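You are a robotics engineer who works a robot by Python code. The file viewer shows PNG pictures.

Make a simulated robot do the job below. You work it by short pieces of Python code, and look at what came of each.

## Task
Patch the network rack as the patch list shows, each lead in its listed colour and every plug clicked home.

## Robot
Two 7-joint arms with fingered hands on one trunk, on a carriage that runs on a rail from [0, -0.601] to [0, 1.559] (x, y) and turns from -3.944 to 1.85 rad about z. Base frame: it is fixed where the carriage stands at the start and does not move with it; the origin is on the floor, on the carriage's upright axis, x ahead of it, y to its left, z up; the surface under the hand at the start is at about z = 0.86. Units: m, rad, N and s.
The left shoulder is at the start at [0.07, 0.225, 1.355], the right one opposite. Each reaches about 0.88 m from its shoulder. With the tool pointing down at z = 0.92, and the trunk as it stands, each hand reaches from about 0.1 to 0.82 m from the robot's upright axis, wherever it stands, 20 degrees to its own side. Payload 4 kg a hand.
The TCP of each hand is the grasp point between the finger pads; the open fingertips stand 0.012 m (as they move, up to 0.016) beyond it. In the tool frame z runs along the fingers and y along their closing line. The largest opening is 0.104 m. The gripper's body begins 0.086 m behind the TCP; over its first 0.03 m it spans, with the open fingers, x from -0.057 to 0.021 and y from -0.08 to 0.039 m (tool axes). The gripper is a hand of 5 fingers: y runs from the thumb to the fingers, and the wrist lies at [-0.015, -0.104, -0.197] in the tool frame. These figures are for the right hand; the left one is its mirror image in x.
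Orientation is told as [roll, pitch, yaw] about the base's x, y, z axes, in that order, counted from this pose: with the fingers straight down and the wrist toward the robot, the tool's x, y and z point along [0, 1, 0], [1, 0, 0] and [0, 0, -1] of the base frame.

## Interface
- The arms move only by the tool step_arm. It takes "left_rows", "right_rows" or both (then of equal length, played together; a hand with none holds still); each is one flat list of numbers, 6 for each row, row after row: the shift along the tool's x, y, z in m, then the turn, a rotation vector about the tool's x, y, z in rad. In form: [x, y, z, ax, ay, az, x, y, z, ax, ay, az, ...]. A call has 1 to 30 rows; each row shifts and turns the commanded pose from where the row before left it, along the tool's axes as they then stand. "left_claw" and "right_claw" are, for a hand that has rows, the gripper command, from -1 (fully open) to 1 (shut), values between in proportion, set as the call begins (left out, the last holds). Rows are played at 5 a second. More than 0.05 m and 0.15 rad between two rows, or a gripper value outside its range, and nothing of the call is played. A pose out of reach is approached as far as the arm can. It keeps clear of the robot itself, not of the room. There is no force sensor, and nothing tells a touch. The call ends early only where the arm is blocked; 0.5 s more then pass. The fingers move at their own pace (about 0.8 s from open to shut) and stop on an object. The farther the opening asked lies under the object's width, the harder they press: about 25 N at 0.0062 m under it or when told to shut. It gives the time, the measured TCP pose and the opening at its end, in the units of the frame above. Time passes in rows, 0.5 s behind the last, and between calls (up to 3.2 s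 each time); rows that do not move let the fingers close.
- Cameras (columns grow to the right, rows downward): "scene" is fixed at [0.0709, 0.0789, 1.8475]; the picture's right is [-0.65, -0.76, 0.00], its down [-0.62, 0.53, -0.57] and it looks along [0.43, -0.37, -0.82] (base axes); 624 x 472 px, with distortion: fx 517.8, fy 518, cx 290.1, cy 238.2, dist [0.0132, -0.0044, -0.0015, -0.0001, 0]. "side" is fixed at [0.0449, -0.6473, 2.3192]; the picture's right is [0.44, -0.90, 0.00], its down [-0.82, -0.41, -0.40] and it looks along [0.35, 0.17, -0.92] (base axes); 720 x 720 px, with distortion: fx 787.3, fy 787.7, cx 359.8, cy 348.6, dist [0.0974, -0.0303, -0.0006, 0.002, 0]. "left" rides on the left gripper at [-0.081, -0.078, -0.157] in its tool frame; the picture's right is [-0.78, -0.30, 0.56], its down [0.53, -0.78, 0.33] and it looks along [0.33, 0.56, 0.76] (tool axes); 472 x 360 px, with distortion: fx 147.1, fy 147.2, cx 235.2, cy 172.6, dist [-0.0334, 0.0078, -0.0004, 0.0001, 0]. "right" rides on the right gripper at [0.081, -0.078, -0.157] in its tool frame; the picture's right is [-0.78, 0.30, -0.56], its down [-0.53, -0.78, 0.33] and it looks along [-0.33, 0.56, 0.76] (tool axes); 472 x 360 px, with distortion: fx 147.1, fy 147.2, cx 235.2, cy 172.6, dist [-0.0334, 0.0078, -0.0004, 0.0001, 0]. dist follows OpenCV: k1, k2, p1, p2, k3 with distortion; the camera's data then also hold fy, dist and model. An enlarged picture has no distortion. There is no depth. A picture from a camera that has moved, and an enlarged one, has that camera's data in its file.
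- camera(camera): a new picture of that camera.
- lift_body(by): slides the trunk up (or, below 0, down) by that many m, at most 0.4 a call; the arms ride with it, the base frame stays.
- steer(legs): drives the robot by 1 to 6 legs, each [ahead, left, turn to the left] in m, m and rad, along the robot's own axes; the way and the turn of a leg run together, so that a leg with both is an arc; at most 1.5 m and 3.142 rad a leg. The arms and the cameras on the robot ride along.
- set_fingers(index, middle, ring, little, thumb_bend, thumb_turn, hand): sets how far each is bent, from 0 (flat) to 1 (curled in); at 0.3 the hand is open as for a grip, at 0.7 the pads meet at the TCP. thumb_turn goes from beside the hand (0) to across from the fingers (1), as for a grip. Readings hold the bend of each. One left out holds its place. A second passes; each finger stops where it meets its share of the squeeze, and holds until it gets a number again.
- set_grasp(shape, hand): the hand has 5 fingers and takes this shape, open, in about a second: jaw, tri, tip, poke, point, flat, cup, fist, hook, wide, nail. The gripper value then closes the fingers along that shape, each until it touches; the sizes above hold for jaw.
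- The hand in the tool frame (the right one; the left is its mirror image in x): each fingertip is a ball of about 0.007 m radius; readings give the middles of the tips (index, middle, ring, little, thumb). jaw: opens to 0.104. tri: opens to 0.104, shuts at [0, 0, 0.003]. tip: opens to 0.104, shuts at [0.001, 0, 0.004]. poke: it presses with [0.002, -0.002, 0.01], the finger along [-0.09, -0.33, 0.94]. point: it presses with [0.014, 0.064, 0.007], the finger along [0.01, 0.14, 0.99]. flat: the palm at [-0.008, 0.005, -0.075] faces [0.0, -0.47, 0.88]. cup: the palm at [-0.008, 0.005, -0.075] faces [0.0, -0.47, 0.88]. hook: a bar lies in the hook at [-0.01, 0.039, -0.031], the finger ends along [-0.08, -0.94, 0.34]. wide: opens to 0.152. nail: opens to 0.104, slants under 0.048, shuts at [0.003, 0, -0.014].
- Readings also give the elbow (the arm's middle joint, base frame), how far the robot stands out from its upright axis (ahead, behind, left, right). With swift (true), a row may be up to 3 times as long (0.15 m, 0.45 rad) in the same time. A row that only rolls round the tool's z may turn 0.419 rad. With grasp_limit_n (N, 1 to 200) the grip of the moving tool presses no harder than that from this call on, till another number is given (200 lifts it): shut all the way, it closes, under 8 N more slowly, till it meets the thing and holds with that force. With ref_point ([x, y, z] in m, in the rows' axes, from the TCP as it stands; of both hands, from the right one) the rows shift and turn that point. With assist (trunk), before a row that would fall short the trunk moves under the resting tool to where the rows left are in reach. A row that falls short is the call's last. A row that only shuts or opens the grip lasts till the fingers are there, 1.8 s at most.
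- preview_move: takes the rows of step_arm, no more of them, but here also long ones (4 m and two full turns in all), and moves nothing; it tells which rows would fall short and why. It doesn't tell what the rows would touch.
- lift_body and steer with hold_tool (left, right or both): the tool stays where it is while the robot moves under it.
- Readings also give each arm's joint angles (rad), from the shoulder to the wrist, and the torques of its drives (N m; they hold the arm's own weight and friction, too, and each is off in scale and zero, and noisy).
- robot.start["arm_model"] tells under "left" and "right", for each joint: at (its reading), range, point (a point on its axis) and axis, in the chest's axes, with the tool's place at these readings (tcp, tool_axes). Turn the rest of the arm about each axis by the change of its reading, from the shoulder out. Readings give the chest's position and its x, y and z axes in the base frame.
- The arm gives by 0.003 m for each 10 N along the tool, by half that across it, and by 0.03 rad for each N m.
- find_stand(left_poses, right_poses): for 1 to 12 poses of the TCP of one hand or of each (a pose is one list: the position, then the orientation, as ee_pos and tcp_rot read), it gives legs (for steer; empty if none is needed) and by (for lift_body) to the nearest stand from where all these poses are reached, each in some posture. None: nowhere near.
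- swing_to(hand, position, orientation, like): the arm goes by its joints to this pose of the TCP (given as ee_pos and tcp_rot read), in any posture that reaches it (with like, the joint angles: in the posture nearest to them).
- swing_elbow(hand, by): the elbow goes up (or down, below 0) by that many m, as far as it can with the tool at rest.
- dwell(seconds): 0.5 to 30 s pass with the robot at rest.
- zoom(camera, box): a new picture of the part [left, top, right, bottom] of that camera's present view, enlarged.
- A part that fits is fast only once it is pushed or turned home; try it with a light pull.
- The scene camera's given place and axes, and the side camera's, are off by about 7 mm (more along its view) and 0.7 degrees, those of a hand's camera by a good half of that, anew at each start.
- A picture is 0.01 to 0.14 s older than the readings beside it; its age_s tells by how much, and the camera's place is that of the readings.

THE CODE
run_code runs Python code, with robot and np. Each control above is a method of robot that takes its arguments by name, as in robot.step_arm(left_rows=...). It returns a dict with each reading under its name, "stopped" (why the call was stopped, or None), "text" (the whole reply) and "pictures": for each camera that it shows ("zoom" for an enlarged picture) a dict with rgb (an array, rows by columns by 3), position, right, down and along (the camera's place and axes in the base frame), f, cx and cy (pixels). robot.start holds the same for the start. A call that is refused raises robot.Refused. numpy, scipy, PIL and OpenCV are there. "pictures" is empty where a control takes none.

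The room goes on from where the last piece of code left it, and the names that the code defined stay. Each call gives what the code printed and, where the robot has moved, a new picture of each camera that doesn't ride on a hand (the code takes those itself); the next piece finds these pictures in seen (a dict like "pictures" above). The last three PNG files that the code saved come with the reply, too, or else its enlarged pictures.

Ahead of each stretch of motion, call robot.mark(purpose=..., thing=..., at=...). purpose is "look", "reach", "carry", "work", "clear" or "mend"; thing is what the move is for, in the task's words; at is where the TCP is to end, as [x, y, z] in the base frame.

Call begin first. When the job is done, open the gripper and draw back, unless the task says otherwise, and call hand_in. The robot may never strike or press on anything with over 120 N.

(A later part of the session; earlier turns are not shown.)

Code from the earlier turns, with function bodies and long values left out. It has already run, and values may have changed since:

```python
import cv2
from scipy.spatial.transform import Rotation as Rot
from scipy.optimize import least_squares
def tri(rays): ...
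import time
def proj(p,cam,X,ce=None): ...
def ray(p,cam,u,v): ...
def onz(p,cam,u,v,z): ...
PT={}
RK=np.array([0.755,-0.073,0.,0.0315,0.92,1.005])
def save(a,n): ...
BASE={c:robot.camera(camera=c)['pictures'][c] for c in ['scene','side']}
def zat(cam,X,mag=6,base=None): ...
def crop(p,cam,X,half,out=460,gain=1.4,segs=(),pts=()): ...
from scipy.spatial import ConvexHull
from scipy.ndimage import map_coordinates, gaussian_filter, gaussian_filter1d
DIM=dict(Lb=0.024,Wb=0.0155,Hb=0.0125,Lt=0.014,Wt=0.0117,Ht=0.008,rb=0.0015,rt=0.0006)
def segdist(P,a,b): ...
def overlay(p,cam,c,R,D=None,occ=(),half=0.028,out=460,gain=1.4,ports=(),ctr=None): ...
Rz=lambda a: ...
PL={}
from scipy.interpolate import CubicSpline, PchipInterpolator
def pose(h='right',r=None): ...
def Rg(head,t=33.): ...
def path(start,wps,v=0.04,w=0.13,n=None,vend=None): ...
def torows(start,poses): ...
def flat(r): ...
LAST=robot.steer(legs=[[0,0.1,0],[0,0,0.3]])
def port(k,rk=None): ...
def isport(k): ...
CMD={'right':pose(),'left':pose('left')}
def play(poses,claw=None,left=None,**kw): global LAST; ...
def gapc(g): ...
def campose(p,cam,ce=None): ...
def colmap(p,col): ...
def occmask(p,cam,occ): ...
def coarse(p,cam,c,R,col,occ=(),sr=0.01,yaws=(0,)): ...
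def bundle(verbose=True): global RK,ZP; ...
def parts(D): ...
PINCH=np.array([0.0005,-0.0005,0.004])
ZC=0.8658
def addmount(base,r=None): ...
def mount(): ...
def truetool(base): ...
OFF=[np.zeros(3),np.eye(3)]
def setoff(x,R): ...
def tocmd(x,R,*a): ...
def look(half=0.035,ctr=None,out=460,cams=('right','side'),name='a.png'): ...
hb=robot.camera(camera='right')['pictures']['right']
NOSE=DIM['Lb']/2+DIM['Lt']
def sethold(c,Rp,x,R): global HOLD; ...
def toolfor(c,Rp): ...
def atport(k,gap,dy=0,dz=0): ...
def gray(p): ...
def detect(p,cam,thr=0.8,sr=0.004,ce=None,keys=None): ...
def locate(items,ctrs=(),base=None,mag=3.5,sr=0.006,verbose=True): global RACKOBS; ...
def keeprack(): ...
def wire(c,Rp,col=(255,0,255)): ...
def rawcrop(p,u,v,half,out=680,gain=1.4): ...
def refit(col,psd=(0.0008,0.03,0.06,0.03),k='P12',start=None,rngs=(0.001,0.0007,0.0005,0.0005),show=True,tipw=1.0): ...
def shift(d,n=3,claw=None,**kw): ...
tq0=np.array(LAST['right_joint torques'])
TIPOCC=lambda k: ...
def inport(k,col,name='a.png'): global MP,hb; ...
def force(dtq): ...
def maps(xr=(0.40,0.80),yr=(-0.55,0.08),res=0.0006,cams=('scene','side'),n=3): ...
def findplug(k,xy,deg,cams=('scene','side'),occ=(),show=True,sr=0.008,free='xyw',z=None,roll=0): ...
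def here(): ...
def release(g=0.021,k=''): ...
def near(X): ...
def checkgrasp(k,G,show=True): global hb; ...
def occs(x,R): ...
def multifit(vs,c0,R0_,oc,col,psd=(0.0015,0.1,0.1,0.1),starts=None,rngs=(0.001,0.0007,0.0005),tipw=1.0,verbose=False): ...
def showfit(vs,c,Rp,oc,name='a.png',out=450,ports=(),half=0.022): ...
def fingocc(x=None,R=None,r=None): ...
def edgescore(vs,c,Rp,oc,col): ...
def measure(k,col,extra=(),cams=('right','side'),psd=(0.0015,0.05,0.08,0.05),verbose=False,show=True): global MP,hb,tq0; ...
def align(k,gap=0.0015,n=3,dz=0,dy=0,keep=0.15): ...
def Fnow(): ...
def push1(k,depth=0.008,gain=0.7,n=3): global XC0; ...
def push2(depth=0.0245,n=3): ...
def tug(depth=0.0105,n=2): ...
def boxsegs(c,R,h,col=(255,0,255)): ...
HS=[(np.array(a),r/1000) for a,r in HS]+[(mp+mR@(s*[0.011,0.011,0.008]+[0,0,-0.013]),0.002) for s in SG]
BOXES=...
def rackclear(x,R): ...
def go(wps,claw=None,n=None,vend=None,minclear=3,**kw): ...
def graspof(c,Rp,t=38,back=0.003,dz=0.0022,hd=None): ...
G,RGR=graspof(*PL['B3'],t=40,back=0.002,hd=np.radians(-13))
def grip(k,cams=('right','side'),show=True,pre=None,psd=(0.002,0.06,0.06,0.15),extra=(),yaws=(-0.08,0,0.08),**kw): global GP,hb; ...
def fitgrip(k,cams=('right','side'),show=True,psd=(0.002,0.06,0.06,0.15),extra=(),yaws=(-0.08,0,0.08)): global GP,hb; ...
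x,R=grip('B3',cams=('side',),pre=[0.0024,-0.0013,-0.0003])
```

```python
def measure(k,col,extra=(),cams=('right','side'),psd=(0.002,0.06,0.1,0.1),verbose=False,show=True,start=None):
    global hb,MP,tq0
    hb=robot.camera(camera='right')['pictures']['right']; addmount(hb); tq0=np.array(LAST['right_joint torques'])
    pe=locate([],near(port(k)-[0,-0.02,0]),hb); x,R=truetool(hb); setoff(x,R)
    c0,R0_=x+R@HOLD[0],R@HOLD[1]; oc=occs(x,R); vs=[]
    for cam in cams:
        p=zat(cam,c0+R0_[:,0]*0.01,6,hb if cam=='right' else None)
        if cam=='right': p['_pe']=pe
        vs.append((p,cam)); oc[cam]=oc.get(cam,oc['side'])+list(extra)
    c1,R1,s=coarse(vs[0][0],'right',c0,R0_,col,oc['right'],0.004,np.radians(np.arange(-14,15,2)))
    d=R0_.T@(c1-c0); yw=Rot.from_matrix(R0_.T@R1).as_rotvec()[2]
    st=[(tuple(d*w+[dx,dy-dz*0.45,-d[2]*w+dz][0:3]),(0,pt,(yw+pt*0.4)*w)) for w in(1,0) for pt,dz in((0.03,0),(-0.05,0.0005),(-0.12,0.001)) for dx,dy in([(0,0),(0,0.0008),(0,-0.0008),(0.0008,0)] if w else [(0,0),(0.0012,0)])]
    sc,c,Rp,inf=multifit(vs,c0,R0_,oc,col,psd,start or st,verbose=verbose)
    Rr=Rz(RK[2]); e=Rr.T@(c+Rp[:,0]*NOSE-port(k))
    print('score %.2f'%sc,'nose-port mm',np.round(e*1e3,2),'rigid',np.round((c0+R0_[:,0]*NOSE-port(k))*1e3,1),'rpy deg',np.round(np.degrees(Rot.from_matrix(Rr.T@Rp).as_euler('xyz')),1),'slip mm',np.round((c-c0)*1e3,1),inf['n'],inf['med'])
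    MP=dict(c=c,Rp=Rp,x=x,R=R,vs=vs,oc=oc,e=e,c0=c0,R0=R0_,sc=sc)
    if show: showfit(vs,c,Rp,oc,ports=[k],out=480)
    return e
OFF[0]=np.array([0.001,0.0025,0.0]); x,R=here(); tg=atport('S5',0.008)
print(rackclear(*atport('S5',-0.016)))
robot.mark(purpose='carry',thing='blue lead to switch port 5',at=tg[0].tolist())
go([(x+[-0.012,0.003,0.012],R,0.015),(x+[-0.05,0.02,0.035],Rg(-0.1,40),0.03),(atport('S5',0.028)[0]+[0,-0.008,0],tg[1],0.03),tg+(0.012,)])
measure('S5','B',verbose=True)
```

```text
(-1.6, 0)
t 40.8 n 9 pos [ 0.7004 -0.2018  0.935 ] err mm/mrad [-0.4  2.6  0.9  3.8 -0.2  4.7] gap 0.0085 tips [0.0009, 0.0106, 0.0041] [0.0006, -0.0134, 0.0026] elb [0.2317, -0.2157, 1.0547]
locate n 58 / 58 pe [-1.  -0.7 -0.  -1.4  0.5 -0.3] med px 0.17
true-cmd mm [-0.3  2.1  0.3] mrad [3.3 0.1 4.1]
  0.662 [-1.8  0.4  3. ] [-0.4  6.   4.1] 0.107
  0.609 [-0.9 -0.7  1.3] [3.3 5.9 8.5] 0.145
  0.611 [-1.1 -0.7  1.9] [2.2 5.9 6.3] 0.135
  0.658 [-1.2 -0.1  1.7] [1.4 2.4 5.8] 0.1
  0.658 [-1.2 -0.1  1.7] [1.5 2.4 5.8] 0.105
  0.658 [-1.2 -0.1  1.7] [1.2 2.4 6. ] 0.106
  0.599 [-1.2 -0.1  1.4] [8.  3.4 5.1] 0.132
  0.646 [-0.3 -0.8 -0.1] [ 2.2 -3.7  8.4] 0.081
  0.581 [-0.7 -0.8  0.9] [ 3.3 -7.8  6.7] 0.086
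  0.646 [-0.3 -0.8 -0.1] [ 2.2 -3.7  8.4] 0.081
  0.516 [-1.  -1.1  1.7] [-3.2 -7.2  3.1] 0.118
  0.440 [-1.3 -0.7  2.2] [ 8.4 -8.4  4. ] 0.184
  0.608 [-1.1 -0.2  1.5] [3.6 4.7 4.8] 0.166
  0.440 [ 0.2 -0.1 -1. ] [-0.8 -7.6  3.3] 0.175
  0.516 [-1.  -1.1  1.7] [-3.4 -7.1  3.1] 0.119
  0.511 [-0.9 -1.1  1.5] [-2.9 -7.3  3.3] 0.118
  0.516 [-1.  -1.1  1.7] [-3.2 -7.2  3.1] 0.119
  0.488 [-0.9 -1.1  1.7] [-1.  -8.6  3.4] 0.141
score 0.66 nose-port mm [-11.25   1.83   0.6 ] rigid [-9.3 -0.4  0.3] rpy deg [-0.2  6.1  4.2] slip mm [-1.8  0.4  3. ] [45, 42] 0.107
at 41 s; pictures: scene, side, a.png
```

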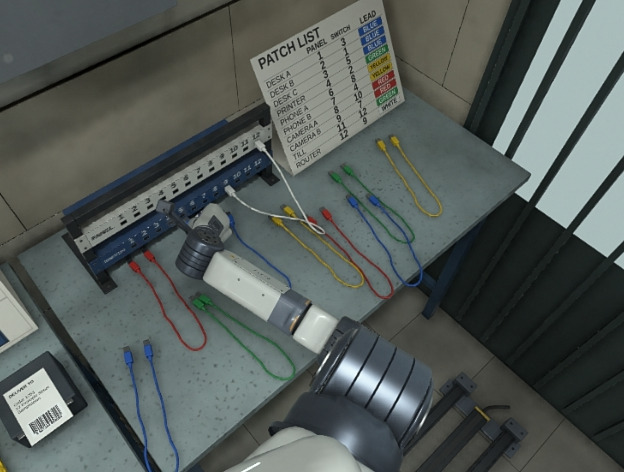

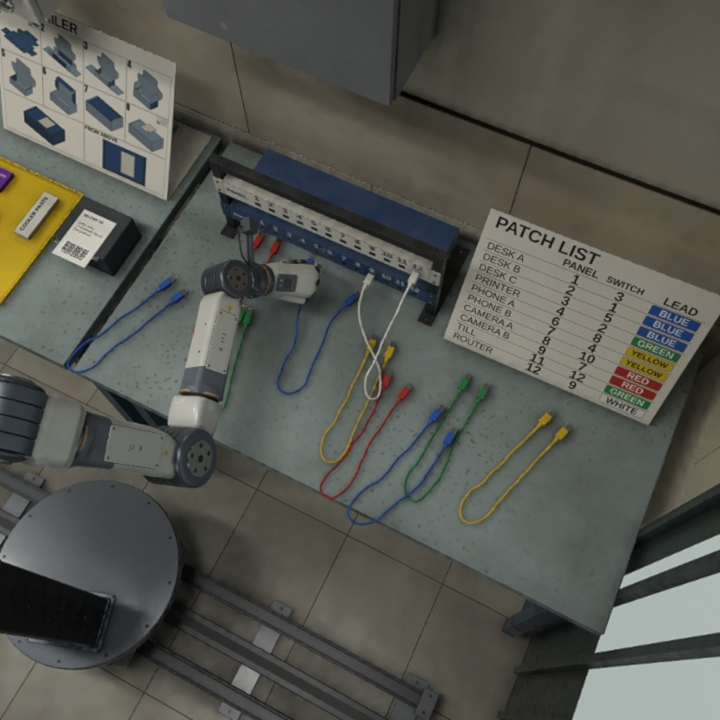

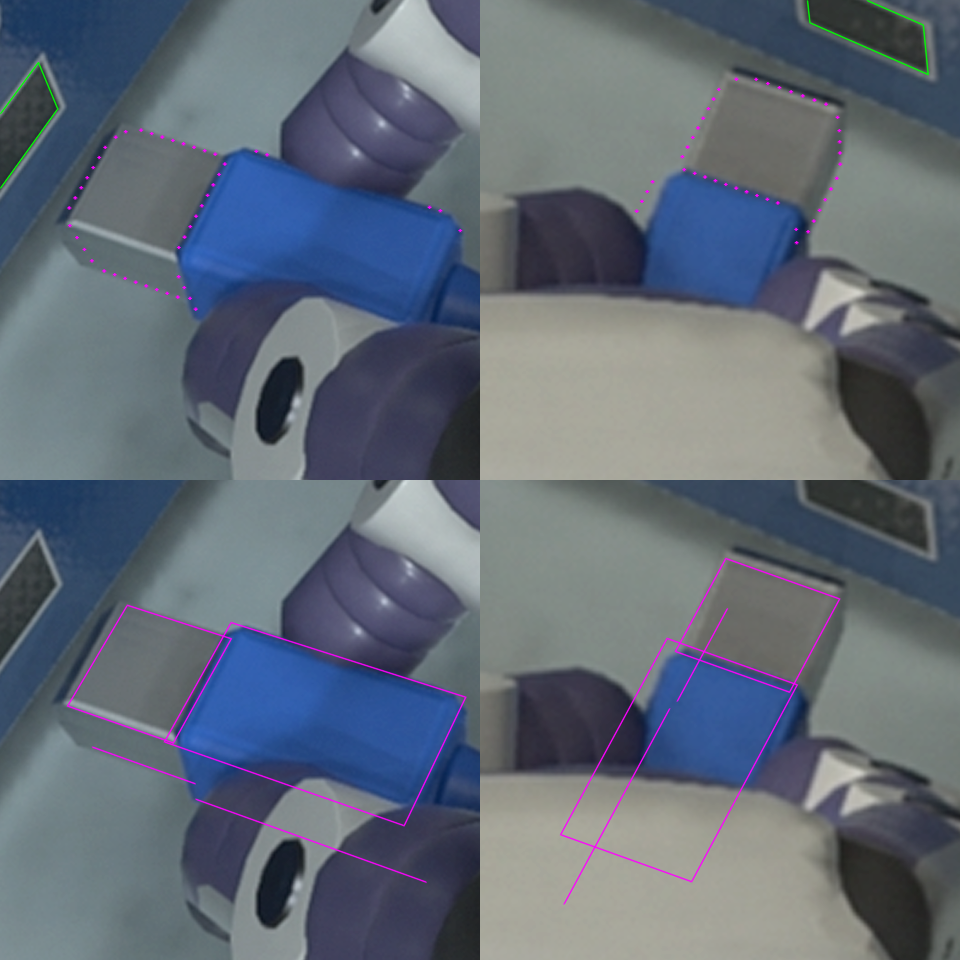

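```python
def projN(p,cam,X):
    return proj(p,cam,X)
class View:
    def __init__(s,p,cam,c,R,col,occ,D):
        s.p,s.cam=p,cam; Rc,t=campose(p,cam); s.ppm=p['f']/((c-t)@Rc[:,2]); vd=R.T@(t-c-R[:,0]*0.018); vd/=np.linalg.norm(vd)
        pts=[];dirs=[];kind=[];grp=[];rad=[];outw=[]; g=0; om=occmask(p,cam,occ); H,W=om.shape
        bv=parts(D)[0][0]; uvb=proj(p,cam,c+bv@R.T); hull=ConvexHull(uvb)
        ca,cb=proj(p,cam,c+np.array([[-D['Lb']/2,0,0],[-D['Lb']/2-0.03,0,0]])@R.T)
        def add(a,b,kd,r=0,nr=None):
            nonlocal g
            qa,qb=proj(p,cam,c+np.array([a,b])@R.T); L_=np.linalg.norm(qb-qa)/s.ppm; n=int(L_/0.0007)
            if n<2: return
            d=(qb-qa)/np.linalg.norm(qb-qa); n_=np.array([d[1],-d[0]])
            if kd==0 and n_@(qa-uvb.mean(0))<0: n_=-n_
            ts=(np.arange(n)+.5)/n; P=qa+ts[:,None]*(qb-qa)+n_*r*s.ppm
            ok=(P[:,0]>12)&(P[:,0]<W-13)&(P[:,1]>12)&(P[:,1]<H-13); Pi=np.clip(np.round(P).astype(int),0,[W-1,H-1]); ok&=om[Pi[:,1],Pi[:,0]]>0
            if kd>0: ok&=(P@hull.equations[:,:2].T+hull.equations[:,2]).max(1)>(D['rb']+0.0008)*s.ppm
            else: ok&=segdist(P,ca,cb)>0.005*s.ppm
            idx=np.where(ok)[0]
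            for ch in np.array_split(idx,max(1,int(round(len(idx)/5)))):
                if len(ch)<2: continue
                for i in ch: pts.append(a+(b-a)*ts[i]);dirs.append(n_);kind.append(kd);grp.append(g);rad.append(r)
                g+=1
        vs_=hull.vertices
        for i in range(len(vs_)): add(bv[vs_[i]],bv[vs_[(i+1)%len(vs_)]],0,D['rb'])
        w,h=D['Wt']/2-0.0002,D['Ht']/2-0.0002; x0=D['Lb']/2; xn=x0+D['Lt']; xt=xn-D['Ln']; w2,h2=w-D['cn'],h-D['cn']; A=lambda *v:np.array(v,float)
        for sy in(-1,1):
            add(A(x0,sy*w,h),A(xt,sy*w,h),1)
            if vd[1]*sy>0.06: add(A(x0,sy*w,-h),A(xt,sy*w,-h),1); add(A(xt,sy*w,-h),A(xn,sy*w2,-h2),1); add(A(xn,sy*w2,-h2),A(xn,sy*w2,h2),1)
        add(A(xt,-w,h),A(xt,w,h),1)
        if vd@A(D['cn'],0,D['Ln'])>0.0004: add(A(xn,-w2,h2),A(xn,w2,h2),1)
        s.P=np.array(pts);s.N=np.array(dirs);s.kind=np.array(kind);s.g=np.array(grp);s.rad=np.array(rad)
        s.M=np.zeros((len(pts),g)); s.M[np.arange(len(pts)),s.g]=1; s.len=s.M.sum(0); s.M/=s.len; s.gk=(s.kind@s.M).round()
        lab=cv2.cvtColor(np.asarray(p['rgb']).astype(np.float32)/255,cv2.COLOR_RGB2Lab); s.lab=lab; s.col=col
        if col=='W': s.cm=lab[...,0]
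        else:
            h0=np.radians({'R':33,'G':148,'B':-75,'Y':90}[col]); s.cm=lab[...,1]*np.cos(h0)+lab[...,2]*np.sin(h0)
        s.cache={}
    def grads(s,sig):
        if sig not in s.cache:
            px=max(0.7,sig*s.ppm); ch=np.dstack([s.lab[...,0],s.lab[...,1]*1.3,s.lab[...,2]*1.3,s.cm]); b=cv2.GaussianBlur(ch,(0,0),px); k=np.hypot(px,0.8)*2.5/8
            s.cache[sig]=(cv2.Sobel(b,cv2.CV_32F,1,0)*k,cv2.Sobel(b,cv2.CV_32F,0,1)*k)
        return s.cache[sig]
    def score(s,C,Rs,sig):
        X=C[:,None,:]+np.einsum('nij,pj->npi',Rs,s.P); uv=(proj(s.p,s.cam,X)+s.N*s.rad[:,None]*s.ppm).astype(np.float32)
        gx,gy=s.grads(sig); u,v=uv[...,0],uv[...,1]
        g=cv2.remap(gx,u,v,cv2.INTER_LINEAR)*s.N[:,0,None]+cv2.remap(gy,u,v,cv2.INTER_LINEAR)*s.N[:,1,None]
        gm=np.einsum('npc,pg->ngc',g,s.M); m=np.where(s.gk==0,np.maximum(0,-gm[...,3]),np.linalg.norm(gm[...,:3],axis=2))
        return (np.sqrt(m+1)-1)@(s.len*np.where(s.gk==0,1.0,1.0))
def cem(vs,c0,R0_,oc,col,psd,start=None,seed=0,D=None,pw=1.2,sd0=(0.0012,0.0012,0.001,0.04,0.07,0.07),piv=-0.002):
    rg=np.random.default_rng(seed); D=D or DIM; mu=np.zeros(6) if start is None else np.array(start,float); cov=np.diag(np.array(sd0)**2); psd=np.array(psd)
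    def pose_(E):
        Rs=R0_@Rot.from_rotvec(E[:,3:]).as_matrix(); return c0+(E[:,:3]+[piv,0,0])@R0_.T-Rs[:,:,0]*piv,Rs
    for sig,its in[(0.0005,5),(0.0003,5),(0.00018,9)]:
        c,R=pose_(mu[None]); V=[View(p,cam,c[0],R[0],col,oc.get(cam,[]),D) for p,cam in vs]; cov=cov+np.diag((np.array(sd0)*sig/0.002)**2)
        for it in range(its):
            E=rg.multivariate_normal(mu,cov,500); C,Rs=pose_(E)
            sc=sum(v.score(C,Rs,sig) for v in V)-pw*((E/psd)**2).sum(1)
            el=E[np.argsort(-sc)[:50]]; mu=el.mean(0); cov=0.7*np.cov(el.T)+0.3*cov
    c,R=pose_(mu[None]); n=sum(len(v.P) for v in V)
    return float((sum(v.score(c,R,sig) for v in V)[0]-pw*((mu/psd)**2).sum())/n),c[0],R[0],mu,V
def showV(V,c,R,name='a.png',out=520,half=0.021,ports=()):
    ims=[];X=c+R[:,0]*0.011
    for v in V:
        segs=[]
        for k in ports:
            cs=[port(k)+[0,a*0.0066,b*0.0046] for a,b in[(-1,-1),(1,-1),(1,1),(-1,1)]]; segs+=[(cs[i],cs[(i+1)%4],(0,255,0)) for i in range(4)]
        im=crop(v.p,v.cam,X,half*v.ppm,out,1.3,segs=segs); u0=proj(v.p,v.cam,X); s=out/(2*half*v.ppm)
        for q in proj(v.p,v.cam,c+v.P@R.T)+v.N*v.rad[:,None]*v.ppm: cv2.circle(im,tuple(int(16*a) for a in (q-u0)*s+out/2),17,(255,0,255),-1,cv2.LINE_AA,4)
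        ims.append(im)
    if name: save(np.hstack(ims),name)
    return np.hstack(ims)
PSD=(0.0015,0.0012,0.0008,0.05,0.1,0.12)
def solve(k,col,psd=PSD,starts=None,verbose=True,show=True):
    out=[]; Rr=Rz(RK[2])
    for i,st in enumerate(starts or [(0,0,0,0,pt,yw) for pt in(0,-0.1) for yw in(-0.07,0.07)]):
        sc,c,Rp,mu,V=cem(MP['vs'],MP['c0'],MP['R0'],MP['oc'],col,psd,st,i); e=Rr.T@(c+Rp[:,0]*NOSE-port(k)); out.append((sc,c,Rp,mu,V,e))
    out.sort(key=lambda o:-o[0])
    for sc,c,Rp,mu,V,e in out[:4 if verbose else 1]: print('  score %.3f'%sc,'nose',np.round(e*1e3,2),'rpy',np.round(np.degrees(Rot.from_matrix(Rr.T@Rp).as_euler('xyz')),1),'slip',np.round(mu[:3]*1e3,1),np.round(np.degrees(mu[3:]),1))
    sc,c,Rp,mu,V,e=out[0]; MP.update(c=c,Rp=Rp,e=e,sc=sc,V=V)
    if show: showV(V,c,Rp,ports=[k],out=600)
    return e
t0=time.time(); solve('S5','B'); print(time.time()-t0)
```

```text
Traceback (most recent call last):
  File "code49", line 59, in cem
    sc=sum(v.score(C,Rs,sig) for v in V)-pw*((E/psd)**2).sum(1)
       ~~~^^^^^^^^^^^^^^^^^^^^^^^^^^^^^^
  File "code49", line 59, in <genexpr>
    sc=sum(v.score(C,Rs,sig) for v in V)-pw*((E/psd)**2).sum(1)
           ~~~~~~~^^^^^^^^^^
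  File "code49", line 47, in score
    gx,gy=s.grads(sig); u,v=uv[...,0],uv[...,1]
          ~~~~~~~^^^^^
  File "code49", line 43, in grads
    s.cache[sig]=(cv2.Sobel(b,cv2.CV_32F,1,0)*k,cv2.Sobel(b,cv2.CV_32F,0,1)*k)
                  ~~~~~~~~~^^^^^^^^^^^^^^^^^^
cv2.error: OpenCV(4.12.0) /io/opencv/modules/imgproc/src/filter.simd.hpp:3096: error: (-213:The function/feature is not implemented) Unsupported combination of buffer format (=30), and destination format (=29) in function 'getLinearColumnFilter'
at 41 s; pictures: none, as the robot has not moved
```

```python
def _grads(s,sig):
    if sig not in s.cache:
        px=float(max(0.7,sig*s.ppm)); ch=np.dstack([s.lab[...,0],s.lab[...,1]*1.3,s.lab[...,2]*1.3,s.cm]).astype(np.float32); b=cv2.GaussianBlur(ch,(0,0),px); k=np.float32(np.hypot(px,0.8)*2.5/8)
        s.cache[sig]=(cv2.Sobel(b,cv2.CV_32F,1,0)*k,cv2.Sobel(b,cv2.CV_32F,0,1)*k)
    return s.cache[sig]
View.grads=_grads
t0=time.time(); solve('S5','B'); print(time.time()-t0)
```

```text
score 2.615 nose [-10.19   2.35   1.13] rpy [ 1.7 -0.4  7.6] slip [-0.7 -0.8  0.6] [ 1.6 -0.4  7.5]
  score 2.614 nose [-10.19   2.35   1.12] rpy [ 1.7 -0.4  7.6] slip [-0.7 -0.8  0.6] [ 1.6 -0.4  7.5]
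  score 2.614 nose [-10.19   2.35   1.12] rpy [ 1.7 -0.4  7.6] slip [-0.7 -0.8  0.6] [ 1.6 -0.4  7.5]
  score 2.613 nose [-10.19   2.35   1.12] rpy [ 1.7 -0.5  7.6] slip [-0.7 -0.8  0.6] [ 1.7 -0.5  7.5]
2.7639901638031006
at 41 s; pictures: a.png
```

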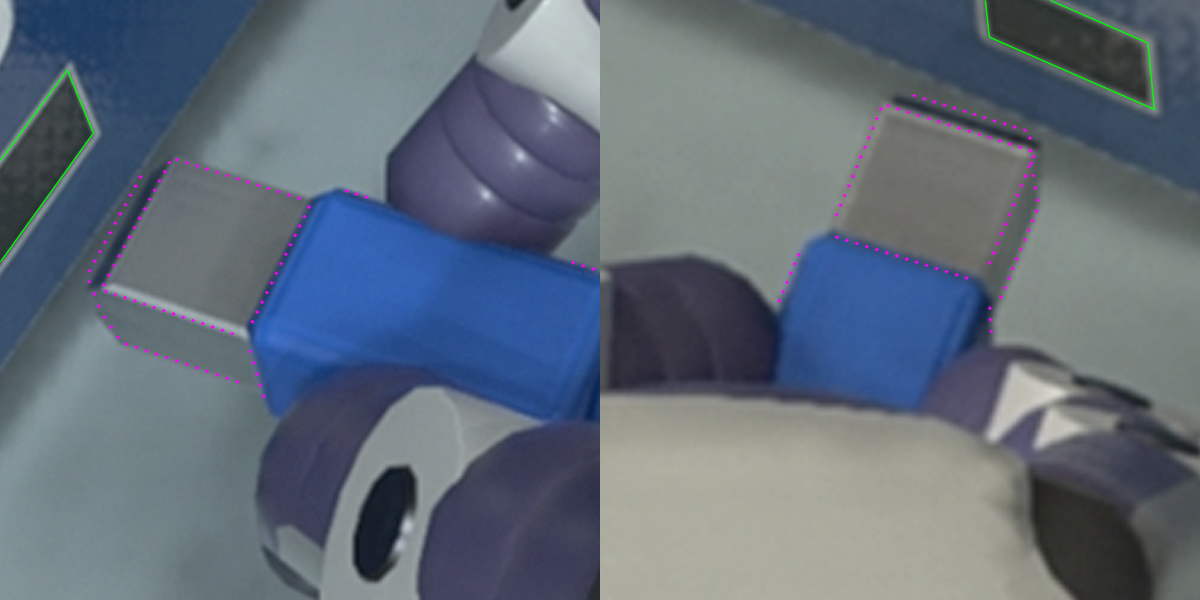

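```python
DIM.update(Lt=0.0131,Ln=0.0017,cn=0.0012)
def measure(k,col,extra=(),cams=('right','side'),psd=PSD,verbose=False,show=True,starts=None):
    global hb,MP,tq0
    hb=robot.camera(camera='right')['pictures']['right']; addmount(hb); tq0=np.array(LAST['right_joint torques'])
    pe=locate([],near(port(k)-[0,-0.02,0]),hb); x,R=truetool(hb); setoff(x,R)
    c0,R0_=x+R@HOLD[0],R@HOLD[1]; oc=occs(x,R); vs=[]
    for cam in cams:
        p=zat(cam,c0+R0_[:,0]*0.01,6,hb if cam=='right' else None)
        if cam=='right': p['_pe']=pe
        vs.append((p,cam)); oc[cam]=oc.get(cam,oc['side'])+list(extra)
    MP=dict(x=x,R=R,vs=vs,oc=oc,c0=c0,R0=R0_)
    return solve(k,col,psd,starts,True,show)
tg=align('S5')
robot.mark(purpose='work',thing='plug blue lead into switch port 5',at=(tg[0]+[0.015,0,0]).tolist())
go([tg+(0.005,)],n=3)
measure('S5','B')
```

```text
t 41.9 n 3 pos [ 0.7106 -0.2006  0.9334] err mm/mrad [ 1.5  2.8  0.2 -0.4  0.8 -1. ] gap 0.0085 tips [0.0009, 0.0106, 0.0041] [0.0006, -0.0134, 0.0026] elb [0.2526, -0.1944, 1.0495]
locate n 57 / 57 pe [-0.3 -0.5  0.7 -0.5 -0.4 -0.6] med px 0.2
true-cmd mm [ 0.4  1.8 -0.1] mrad [-1.1  1.7  0.2]
  score 2.779 nose [-0.87 -0.34 -0.24] rpy [ 0.2 -0.1  0.9] slip [-0.   0.   0.1] [ 0.2 -0.1 -0. ]
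  score 2.779 nose [-0.87 -0.34 -0.24] rpy [ 0.2 -0.   0.9] slip [-0.   0.   0.1] [ 0.2 -0.1 -0. ]
  score 2.779 nose [-0.87 -0.34 -0.24] rpy [ 0.2 -0.   0.9] slip [-0.   0.   0.2] [ 0.2 -0.1 -0. ]
  score 2.779 nose [-0.87 -0.34 -0.24] rpy [ 0.2 -0.1  0.9] slip [-0.   0.   0.1] [ 0.2 -0.1 -0. ]
at 42 s; pictures: scene, side, a.png
```

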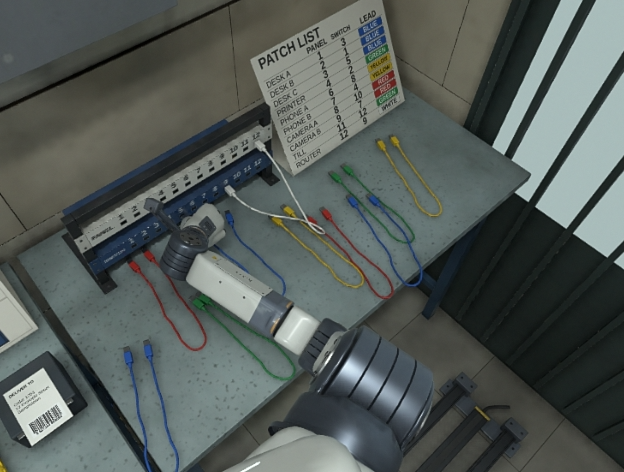

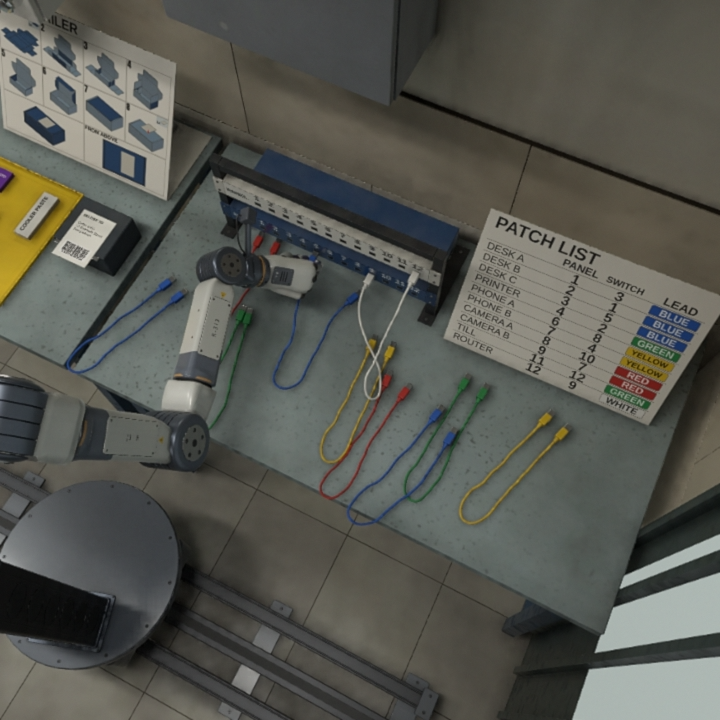

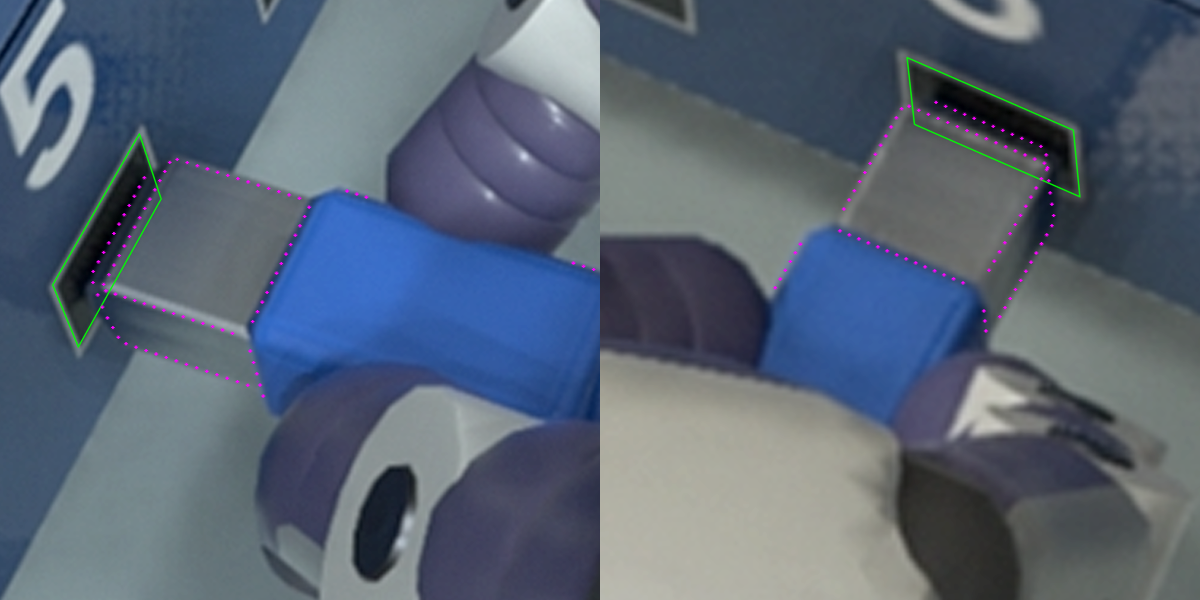

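```python
def state(k,img=True):
    global hb
    hb=robot.camera(camera='right')['pictures']['right']; addmount(hb)
    pe=locate([],near(port(k)-[0,-0.02,0]),hb,verbose=False); x,R=truetool(hb); c0,R0_=x+R@HOLD[0],R@HOLD[1]
    d=(c0+R0_[:,0]*NOSE-port(k))*1e3; ims=[]
    if img:
        X=port(k)-[0.008,0,0]; p=zat('right',X,6,hb); p['_pe']=pe
        for a,cam in[(p,'right'),(zat('side',X),'side')]:
            Rc,t=campose(a,cam); cs=[port(k)+[0,a_*0.0066,b_*0.0046] for a_,b_ in[(-1,-1),(1,-1),(1,1),(-1,1)]]
            ims.append(crop(a,cam,X,0.022*a['f']/((X-t)@Rc[:,2]),330,segs=[(cs[i],cs[(i+1)%4],(0,255,0)) for i in range(4)]))
    return d,ims
def seat(k,depth=0.0245,first=True):
    sethold(MP['c'],MP['Rp'],MP['x'],MP['R'])
    if first: push1(k)
    d,ims=state(k); F=Fnow(); print('entered',np.round(d,1))
    if d[0]<5.0 or F[0]>7.5: save(np.hstack(ims),'a.png'); raise RuntimeError('not entered')
    push2(depth); d,im1=state(k); print('pressed',np.round(d,1))
    tug(0.0092); d,im2=state(k); print('pulled',np.round(d,1))
    save(np.hstack(im1+im2),'s.png')
seat('S5')
findplug('B4',(0.71,-0.295),-35,('side','scene'),sr=0.015)
```

```text
t 43.1 n 3 pos [ 0.7164 -0.2024  0.9327] err mm/mrad [-1.6  0.8 -0.6 -2.4  1.6 -3. ] gap 0.0082 tips [0.0031, 0.0105, 0.0035] [-0.0005, -0.0116, 0.0032] elb [0.2577, -0.1878, 1.0511]
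F [2.3 2.7 1.2]
entered [ 6.3 -1.4 -0.6]
t 44.2 n 3 pos [ 0.7254 -0.2016  0.9355] err mm/mrad [-9.1  1.6  2.5 -1.   7.8 -7.1] gap 0.0071 tips [0.0008, 0.0091, 0.0038] [-0.0018, -0.0121, 0.0021] elb [0.2661, -0.1816, 1.0588]
F [23.   1.1 -3.2]
pressed [16.1 -0.7  0.7]
t 45.0 n 2 pos [ 0.7229 -0.2008  0.9336] err mm/mrad [ 3.7  2.4  0.3  1.2 -5.1  3.1] gap 0.0068 tips [0.0008, 0.0091, 0.0038] [0.0021, -0.0127, 0.0027] elb [0.2638, -0.1897, 1.0566]
F [-6.5  2.5 -1.5]
pulled [12.7 -0.1 -0.2]
B4 score 0.67 [ 0.7088 -0.2986  0.8658] rpy [  0.    0.  -24.1] [74, 76] 0.078
at 45 s; pictures: scene, side, s.png, p.png
```

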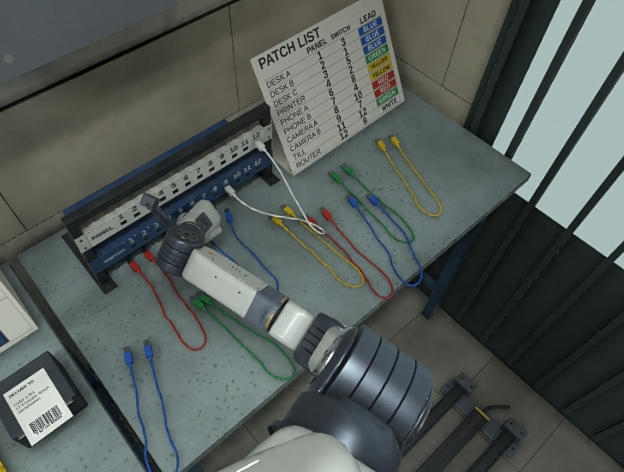

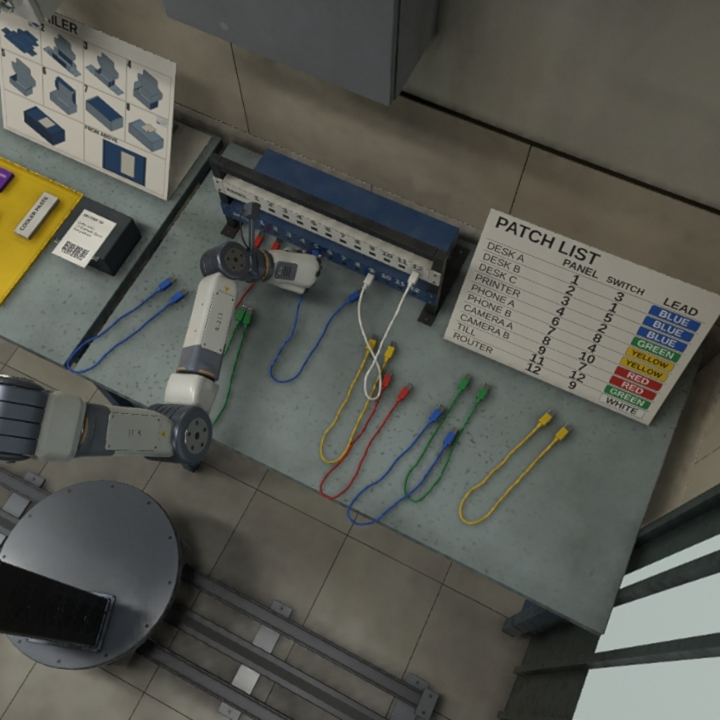

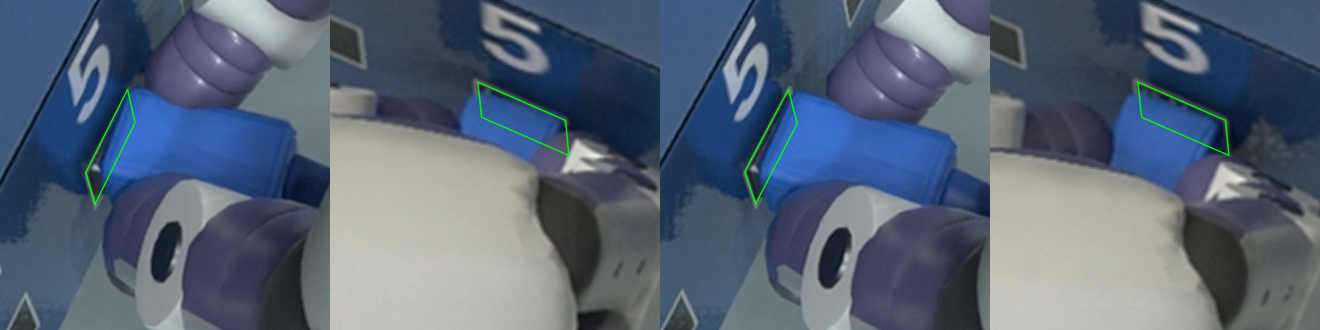

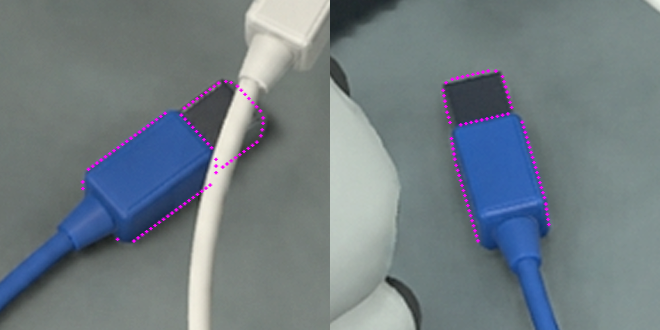

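```python
from scipy.ndimage import distance_transform_edt
from scipy.interpolate import BSpline
def widepic(cam,X,mag): return zat(cam,X,mag)
def trace(col,a,b,mid,views,da=(-1,0,0),db=(-1,0,0),L=0.50,n=14):
    """cable between strain relief ends a and b; mid: rough points"""
    DT=[]
    for p,cam in views:
        m=colmap(p,col)>0.5; m=m&~(cv2.morphologyEx(m.astype(np.uint8),cv2.MORPH_OPEN,np.ones((13,13),np.uint8))>0)
        DT.append(gaussian_filter(distance_transform_edt(~m)-distance_transform_edt(m),1))
    P=np.array([a,a+np.array(da)*0.03]+list(mid)+[b+np.array(db)*0.03,b],float); s=np.r_[0,np.cumsum(np.linalg.norm(np.diff(P,axis=0),axis=1))]
    kn=np.r_[[0]*3,np.linspace(0,1,n-2),[1]*3]; u=np.linspace(0,1,90); B=BSpline.design_matrix(u,kn,3).toarray()
    C0=np.linalg.lstsq(B,CubicSpline(s/s[-1],P)(u),rcond=None)[0]
    def res(x):
        C=x.reshape(-1,3);Q=B@C;r=[(Q[0]-a)*3000,(Q[-1]-b)*3000,np.diff(Q,2,axis=0).ravel()*900,np.minimum(0,Q[:,2]-0.862)*2000]
        dl=np.linalg.norm(np.diff(Q,axis=0),axis=1); r.append((dl-dl.mean())*1000)
        for (p,cam),dt in zip(views,DT):
            uv=proj(p,cam,Q); r.append((map_coordinates(dt,[uv[:,1],uv[:,0]],order=1,mode='nearest')+3)*0.5)
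        return np.concatenate(r)
    x=C0.ravel()
    for fs in(10,3): x=least_squares(res,x,loss='cauchy',f_scale=fs,x_scale=0.01,max_nfev=60).x
    return B@x.reshape(-1,3)
def drawc(p,cam,Q,col=(255,0,255)):
    im=np.clip(np.asarray(p['rgb'])*1.3,0,255).astype(np.uint8).copy()
    for q in proj(p,cam,Q): cv2.circle(im,(int(q[0]),int(q[1])),1,col,-1)
    return im
X=np.array([0.62,-0.39,0.92]); vw=[(zat('side',X,3.5),'side'),(zat('scene',X,3.5),'scene')]
ap=tri([ray(BASE['side'],'side',373,400),ray(BASE['scene'],'scene',325,232)]); print(ap)
E=lambda k:port(k)-[0.034,0,0]
Q=trace('W',E('P12'),E('S9'),[[0.62,-0.405,0.99],[0.54,-0.39,0.94],ap[0],[0.56,-0.42,0.87],[0.62,-0.37,0.89]],vw)
print(np.round(Q[::6],3).tolist(),np.linalg.norm(np.diff(Q,axis=0),axis=1).sum())
save(np.hstack([cv2.resize(drawc(*vw[0],Q),(471,471)),drawc(*vw[1],Q)]),'a.png')
```

```text
(array([ 0.5194, -0.435 ,  0.8814]), [np.float64(0.0008830202820298565), np.float64(0.0008830202820300275)])
[[0.705, -0.416, 1.014], [0.669, -0.414, 0.999], [0.638, -0.413, 0.978], [0.606, -0.41, 0.955], [0.58, -0.412, 0.929], [0.573, -0.422, 0.888], [0.55, -0.433, 0.865], [0.532, -0.436, 0.862], [0.555, -0.432, 0.864], [0.576, -0.421, 0.877], [0.594, -0.402, 0.888], [0.613, -0.378, 0.896], [0.631, -0.356, 0.907], [0.653, -0.338, 0.917], [0.68, -0.326, 0.924]] 0.4806482462009754
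at 45 s; pictures: a.png
```

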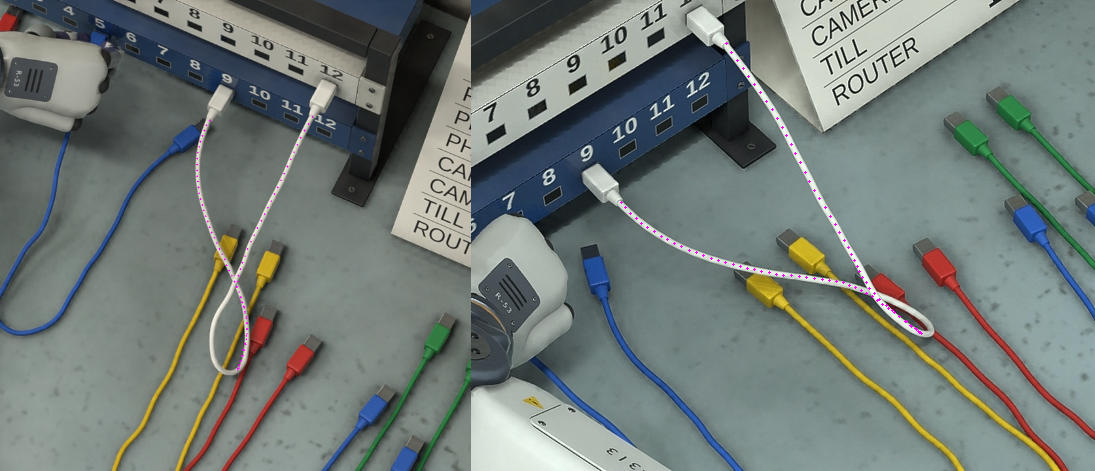

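```python
OFF[0]=np.array([0.0005,0.0025,0.0003]); OFF[1]=Rot.from_rotvec([0.001,-0.003,0.003]).as_matrix()
G,RGR=graspof(*PL['B4'],t=39,hd=np.radians(-21)); print(rackclear(G,RGR))
release(0.023,'in switch port 5'); x,R=here()
robot.mark(purpose='reach',thing='blue lead, second plug',at=G.tolist())
go([(x+[-0.018,0,0.024],R,0.02),(np.array([0.675,-0.255,0.95]),Rg(-0.2,39),0.03),(G-RGR[:,2]*0.045+[0,0.002,0],RGR,0.02),(G,RGR,0.01)])
checkgrasp('B4',G)
```

```text
(26.8, 16)
t 46.4 n 1 pos [ 0.7205 -0.2     0.9327] err mm/mrad [ 1.3  3.2 -0.6 -2.4  0.6  7. ] gap 0.0246 tips [-0.0001, 0.0188, 0.0043] [-0.0001, -0.0191, 0.0032] elb [0.26, -0.1893, 1.0552]
t 50.2 n 13 pos [ 0.702  -0.296   0.8721] err mm/mrad [-0.7  3.3  1.6 -0.5 -7.   6.3] gap 0.0215 tips [-0.0001, 0.0188, 0.0043] [0.0024, -0.0198, 0.0039] elb [0.2952, -0.1647, 1.0634]
locate n 21 / 21 pe [-1.   0.3  0.1  0.   1.5 -1.8] med px 0.58
true-cmd mm [-0.2  2.7  1.2] mrad [ 0.4 -5.1  8.1]
true-target mm [-0.7  0.2  0.9]
at 50 s; pictures: scene, side, a.png
```

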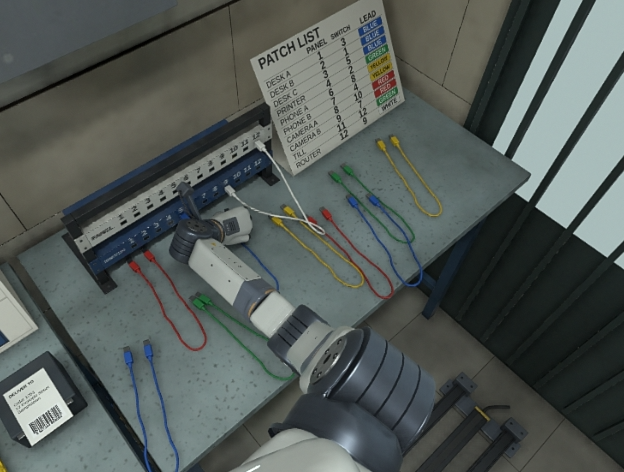

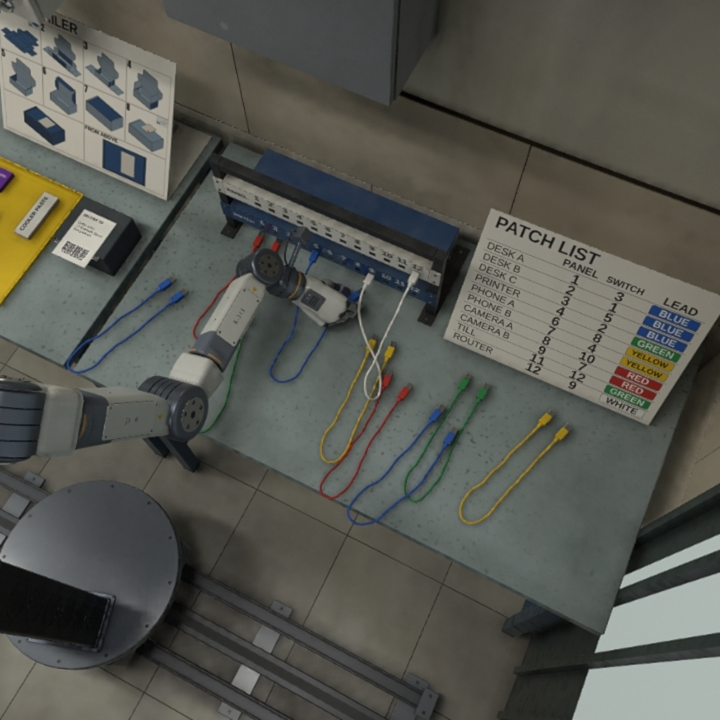

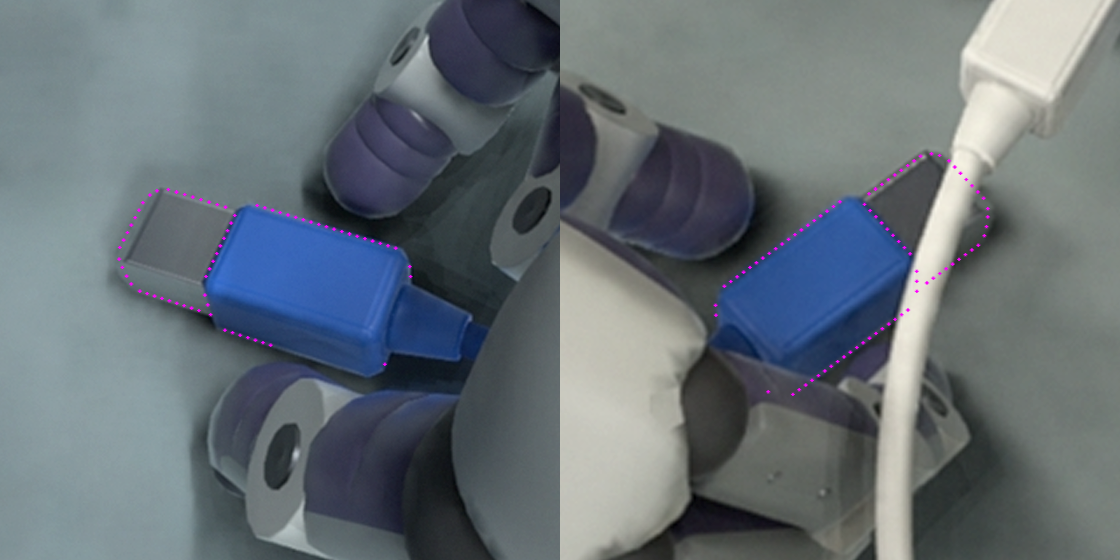

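```python
def fitgrip(k,cams=('right','side'),show=False,psd=(0.002,0.003,0.001,0.04,0.05,0.15),extra=(),yaws=(-0.07,0.07)):
    global hb,GP
    hb=robot.camera(camera='right')['pictures']['right']; addmount(hb)
    pe=locate([],near(pose()[0]),hb); x,R=truetool(hb); oc=occs(x,R); c,Rp=PL[k]; vs=[]
    for cam in cams:
        p=zat(cam,c,6,hb if cam=='right' else None); oc[cam]=oc.get(cam,oc['right'])+list(extra); vs.append((p,cam))
        if cam=='right': p['_pe']=pe
    p,cam=vs[0]; c1,R1,s=coarse(p,cam,c,Rp,k[0],oc[cam],0.005,np.radians(np.arange(-15,16,3))); c1=onz(p,cam,*proj(p,cam,c1),c[2])
    sc,c,Rp,mu,V=max([cem(vs,c1,R1,oc,k[0],psd,(0,0,0,0,0,yw),i) for i,yw in enumerate(yaws)],key=lambda o:o[0])
    sethold(c,Rp,x,R); GP=dict(c=c,Rp=Rp,x=x,R=R,vs=vs,sc=sc)
    print('grip score %.2f'%sc,'plug',c,'rpy',np.degrees(Rot.from_matrix(Rp).as_euler('xyz')).round(1),'in tool',HOLD[0],'yaw vs hand %.1f'%np.degrees(np.arcsin(-HOLD[1][1,0])))
    showV(V,c,Rp,'g.png' if show else None,out=380,half=0.026)
    return x,R
def grip(k,pre=None,**kw):
    x,R=CMD['right']
    if pre is not None: play([(x+np.array(pre),R)])
    play([CMD['right']],claw=1.0)
    return fitgrip(k,**kw)
def held(): return GP['sc']>1.5 and np.linalg.norm(HOLD[0]-[0,0,0.007])<0.005
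x,R=grip('B4',show=True); assert held()
OFF[0]=np.array([0.0005,0.002,0.0]); OFF[1]=Rot.from_rotvec([0.001,-0.002,0.003]).as_matrix(); x,R=here(); tg=atport('P3',0.007)
robot.mark(purpose='carry',thing='blue lead to panel port 3',at=tg[0].tolist())
go([(x+[-0.01,0.016,0.022],R,0.02),(np.array([0.665,-0.24,0.98]),Rg(-0.15,39)),(atport('P3',0.03)[0]+[0,-0.012,0],tg[1],0.03),tg+(0.012,)])
measure('P3','B')
```

```text
t 51.1 n 1 pos [ 0.7025 -0.2967  0.8709] err mm/mrad [-0.2  2.6  0.4 -0.8 -4.8  7.3] gap 0.0109 tips [0.0008, 0.0108, 0.0037] [0.0011, -0.0122, 0.0028] elb [0.2968, -0.1656, 1.0639]
locate n 21 / 21 pe [-0.8 -0.4  0.8  0.7  1.9 -0.5] med px 0.52
grip score 2.08 plug [ 0.7089 -0.2986  0.8665] rpy [  5.9  -0.7 -21. ] in tool [ 0.0017 -0.0009  0.0072] yaw vs hand -0.3
t 53.8 n 11 pos [ 0.7007 -0.1385  1.0186] err mm/mrad [ 0.8  1.1  0.2 -0.8 -3.2  5.1] gap 0.0102 tips [0.0011, 0.0116, 0.0035] [0.0027, -0.0113, 0.0022] elb [0.2875, -0.149, 1.0546]
locate n 82 / 82 pe [0.4 0.1 0.  1.7 1.1 2. ] med px 0.23
true-cmd mm [0.7 1.7 0.3] mrad [-0.7 -3.1  2.3]
  score 2.576 nose [-6.04 -2.85  0.69] rpy [-5.3 -0.6 -2.4] slip [ 0.7 -1.4  0. ] [-5.2 -0.5 -2.4]
  score 2.575 nose [-6.04 -2.85  0.69] rpy [-5.3 -0.6 -2.4] slip [ 0.7 -1.4  0. ] [-5.2 -0.5 -2.3]
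  score 2.571 nose [-6.03 -2.88  0.64] rpy [-5.2 -0.5 -2.4] slip [ 0.8 -1.4  0.1] [-5.2 -0.4 -2.4]
  score 2.569 nose [-6.04 -2.88  0.64] rpy [-5.3 -0.5 -2.5] slip [ 0.8 -1.4  0.1] [-5.2 -0.3 -2.4]
at 55 s; pictures: scene, side, g.png, a.png
```

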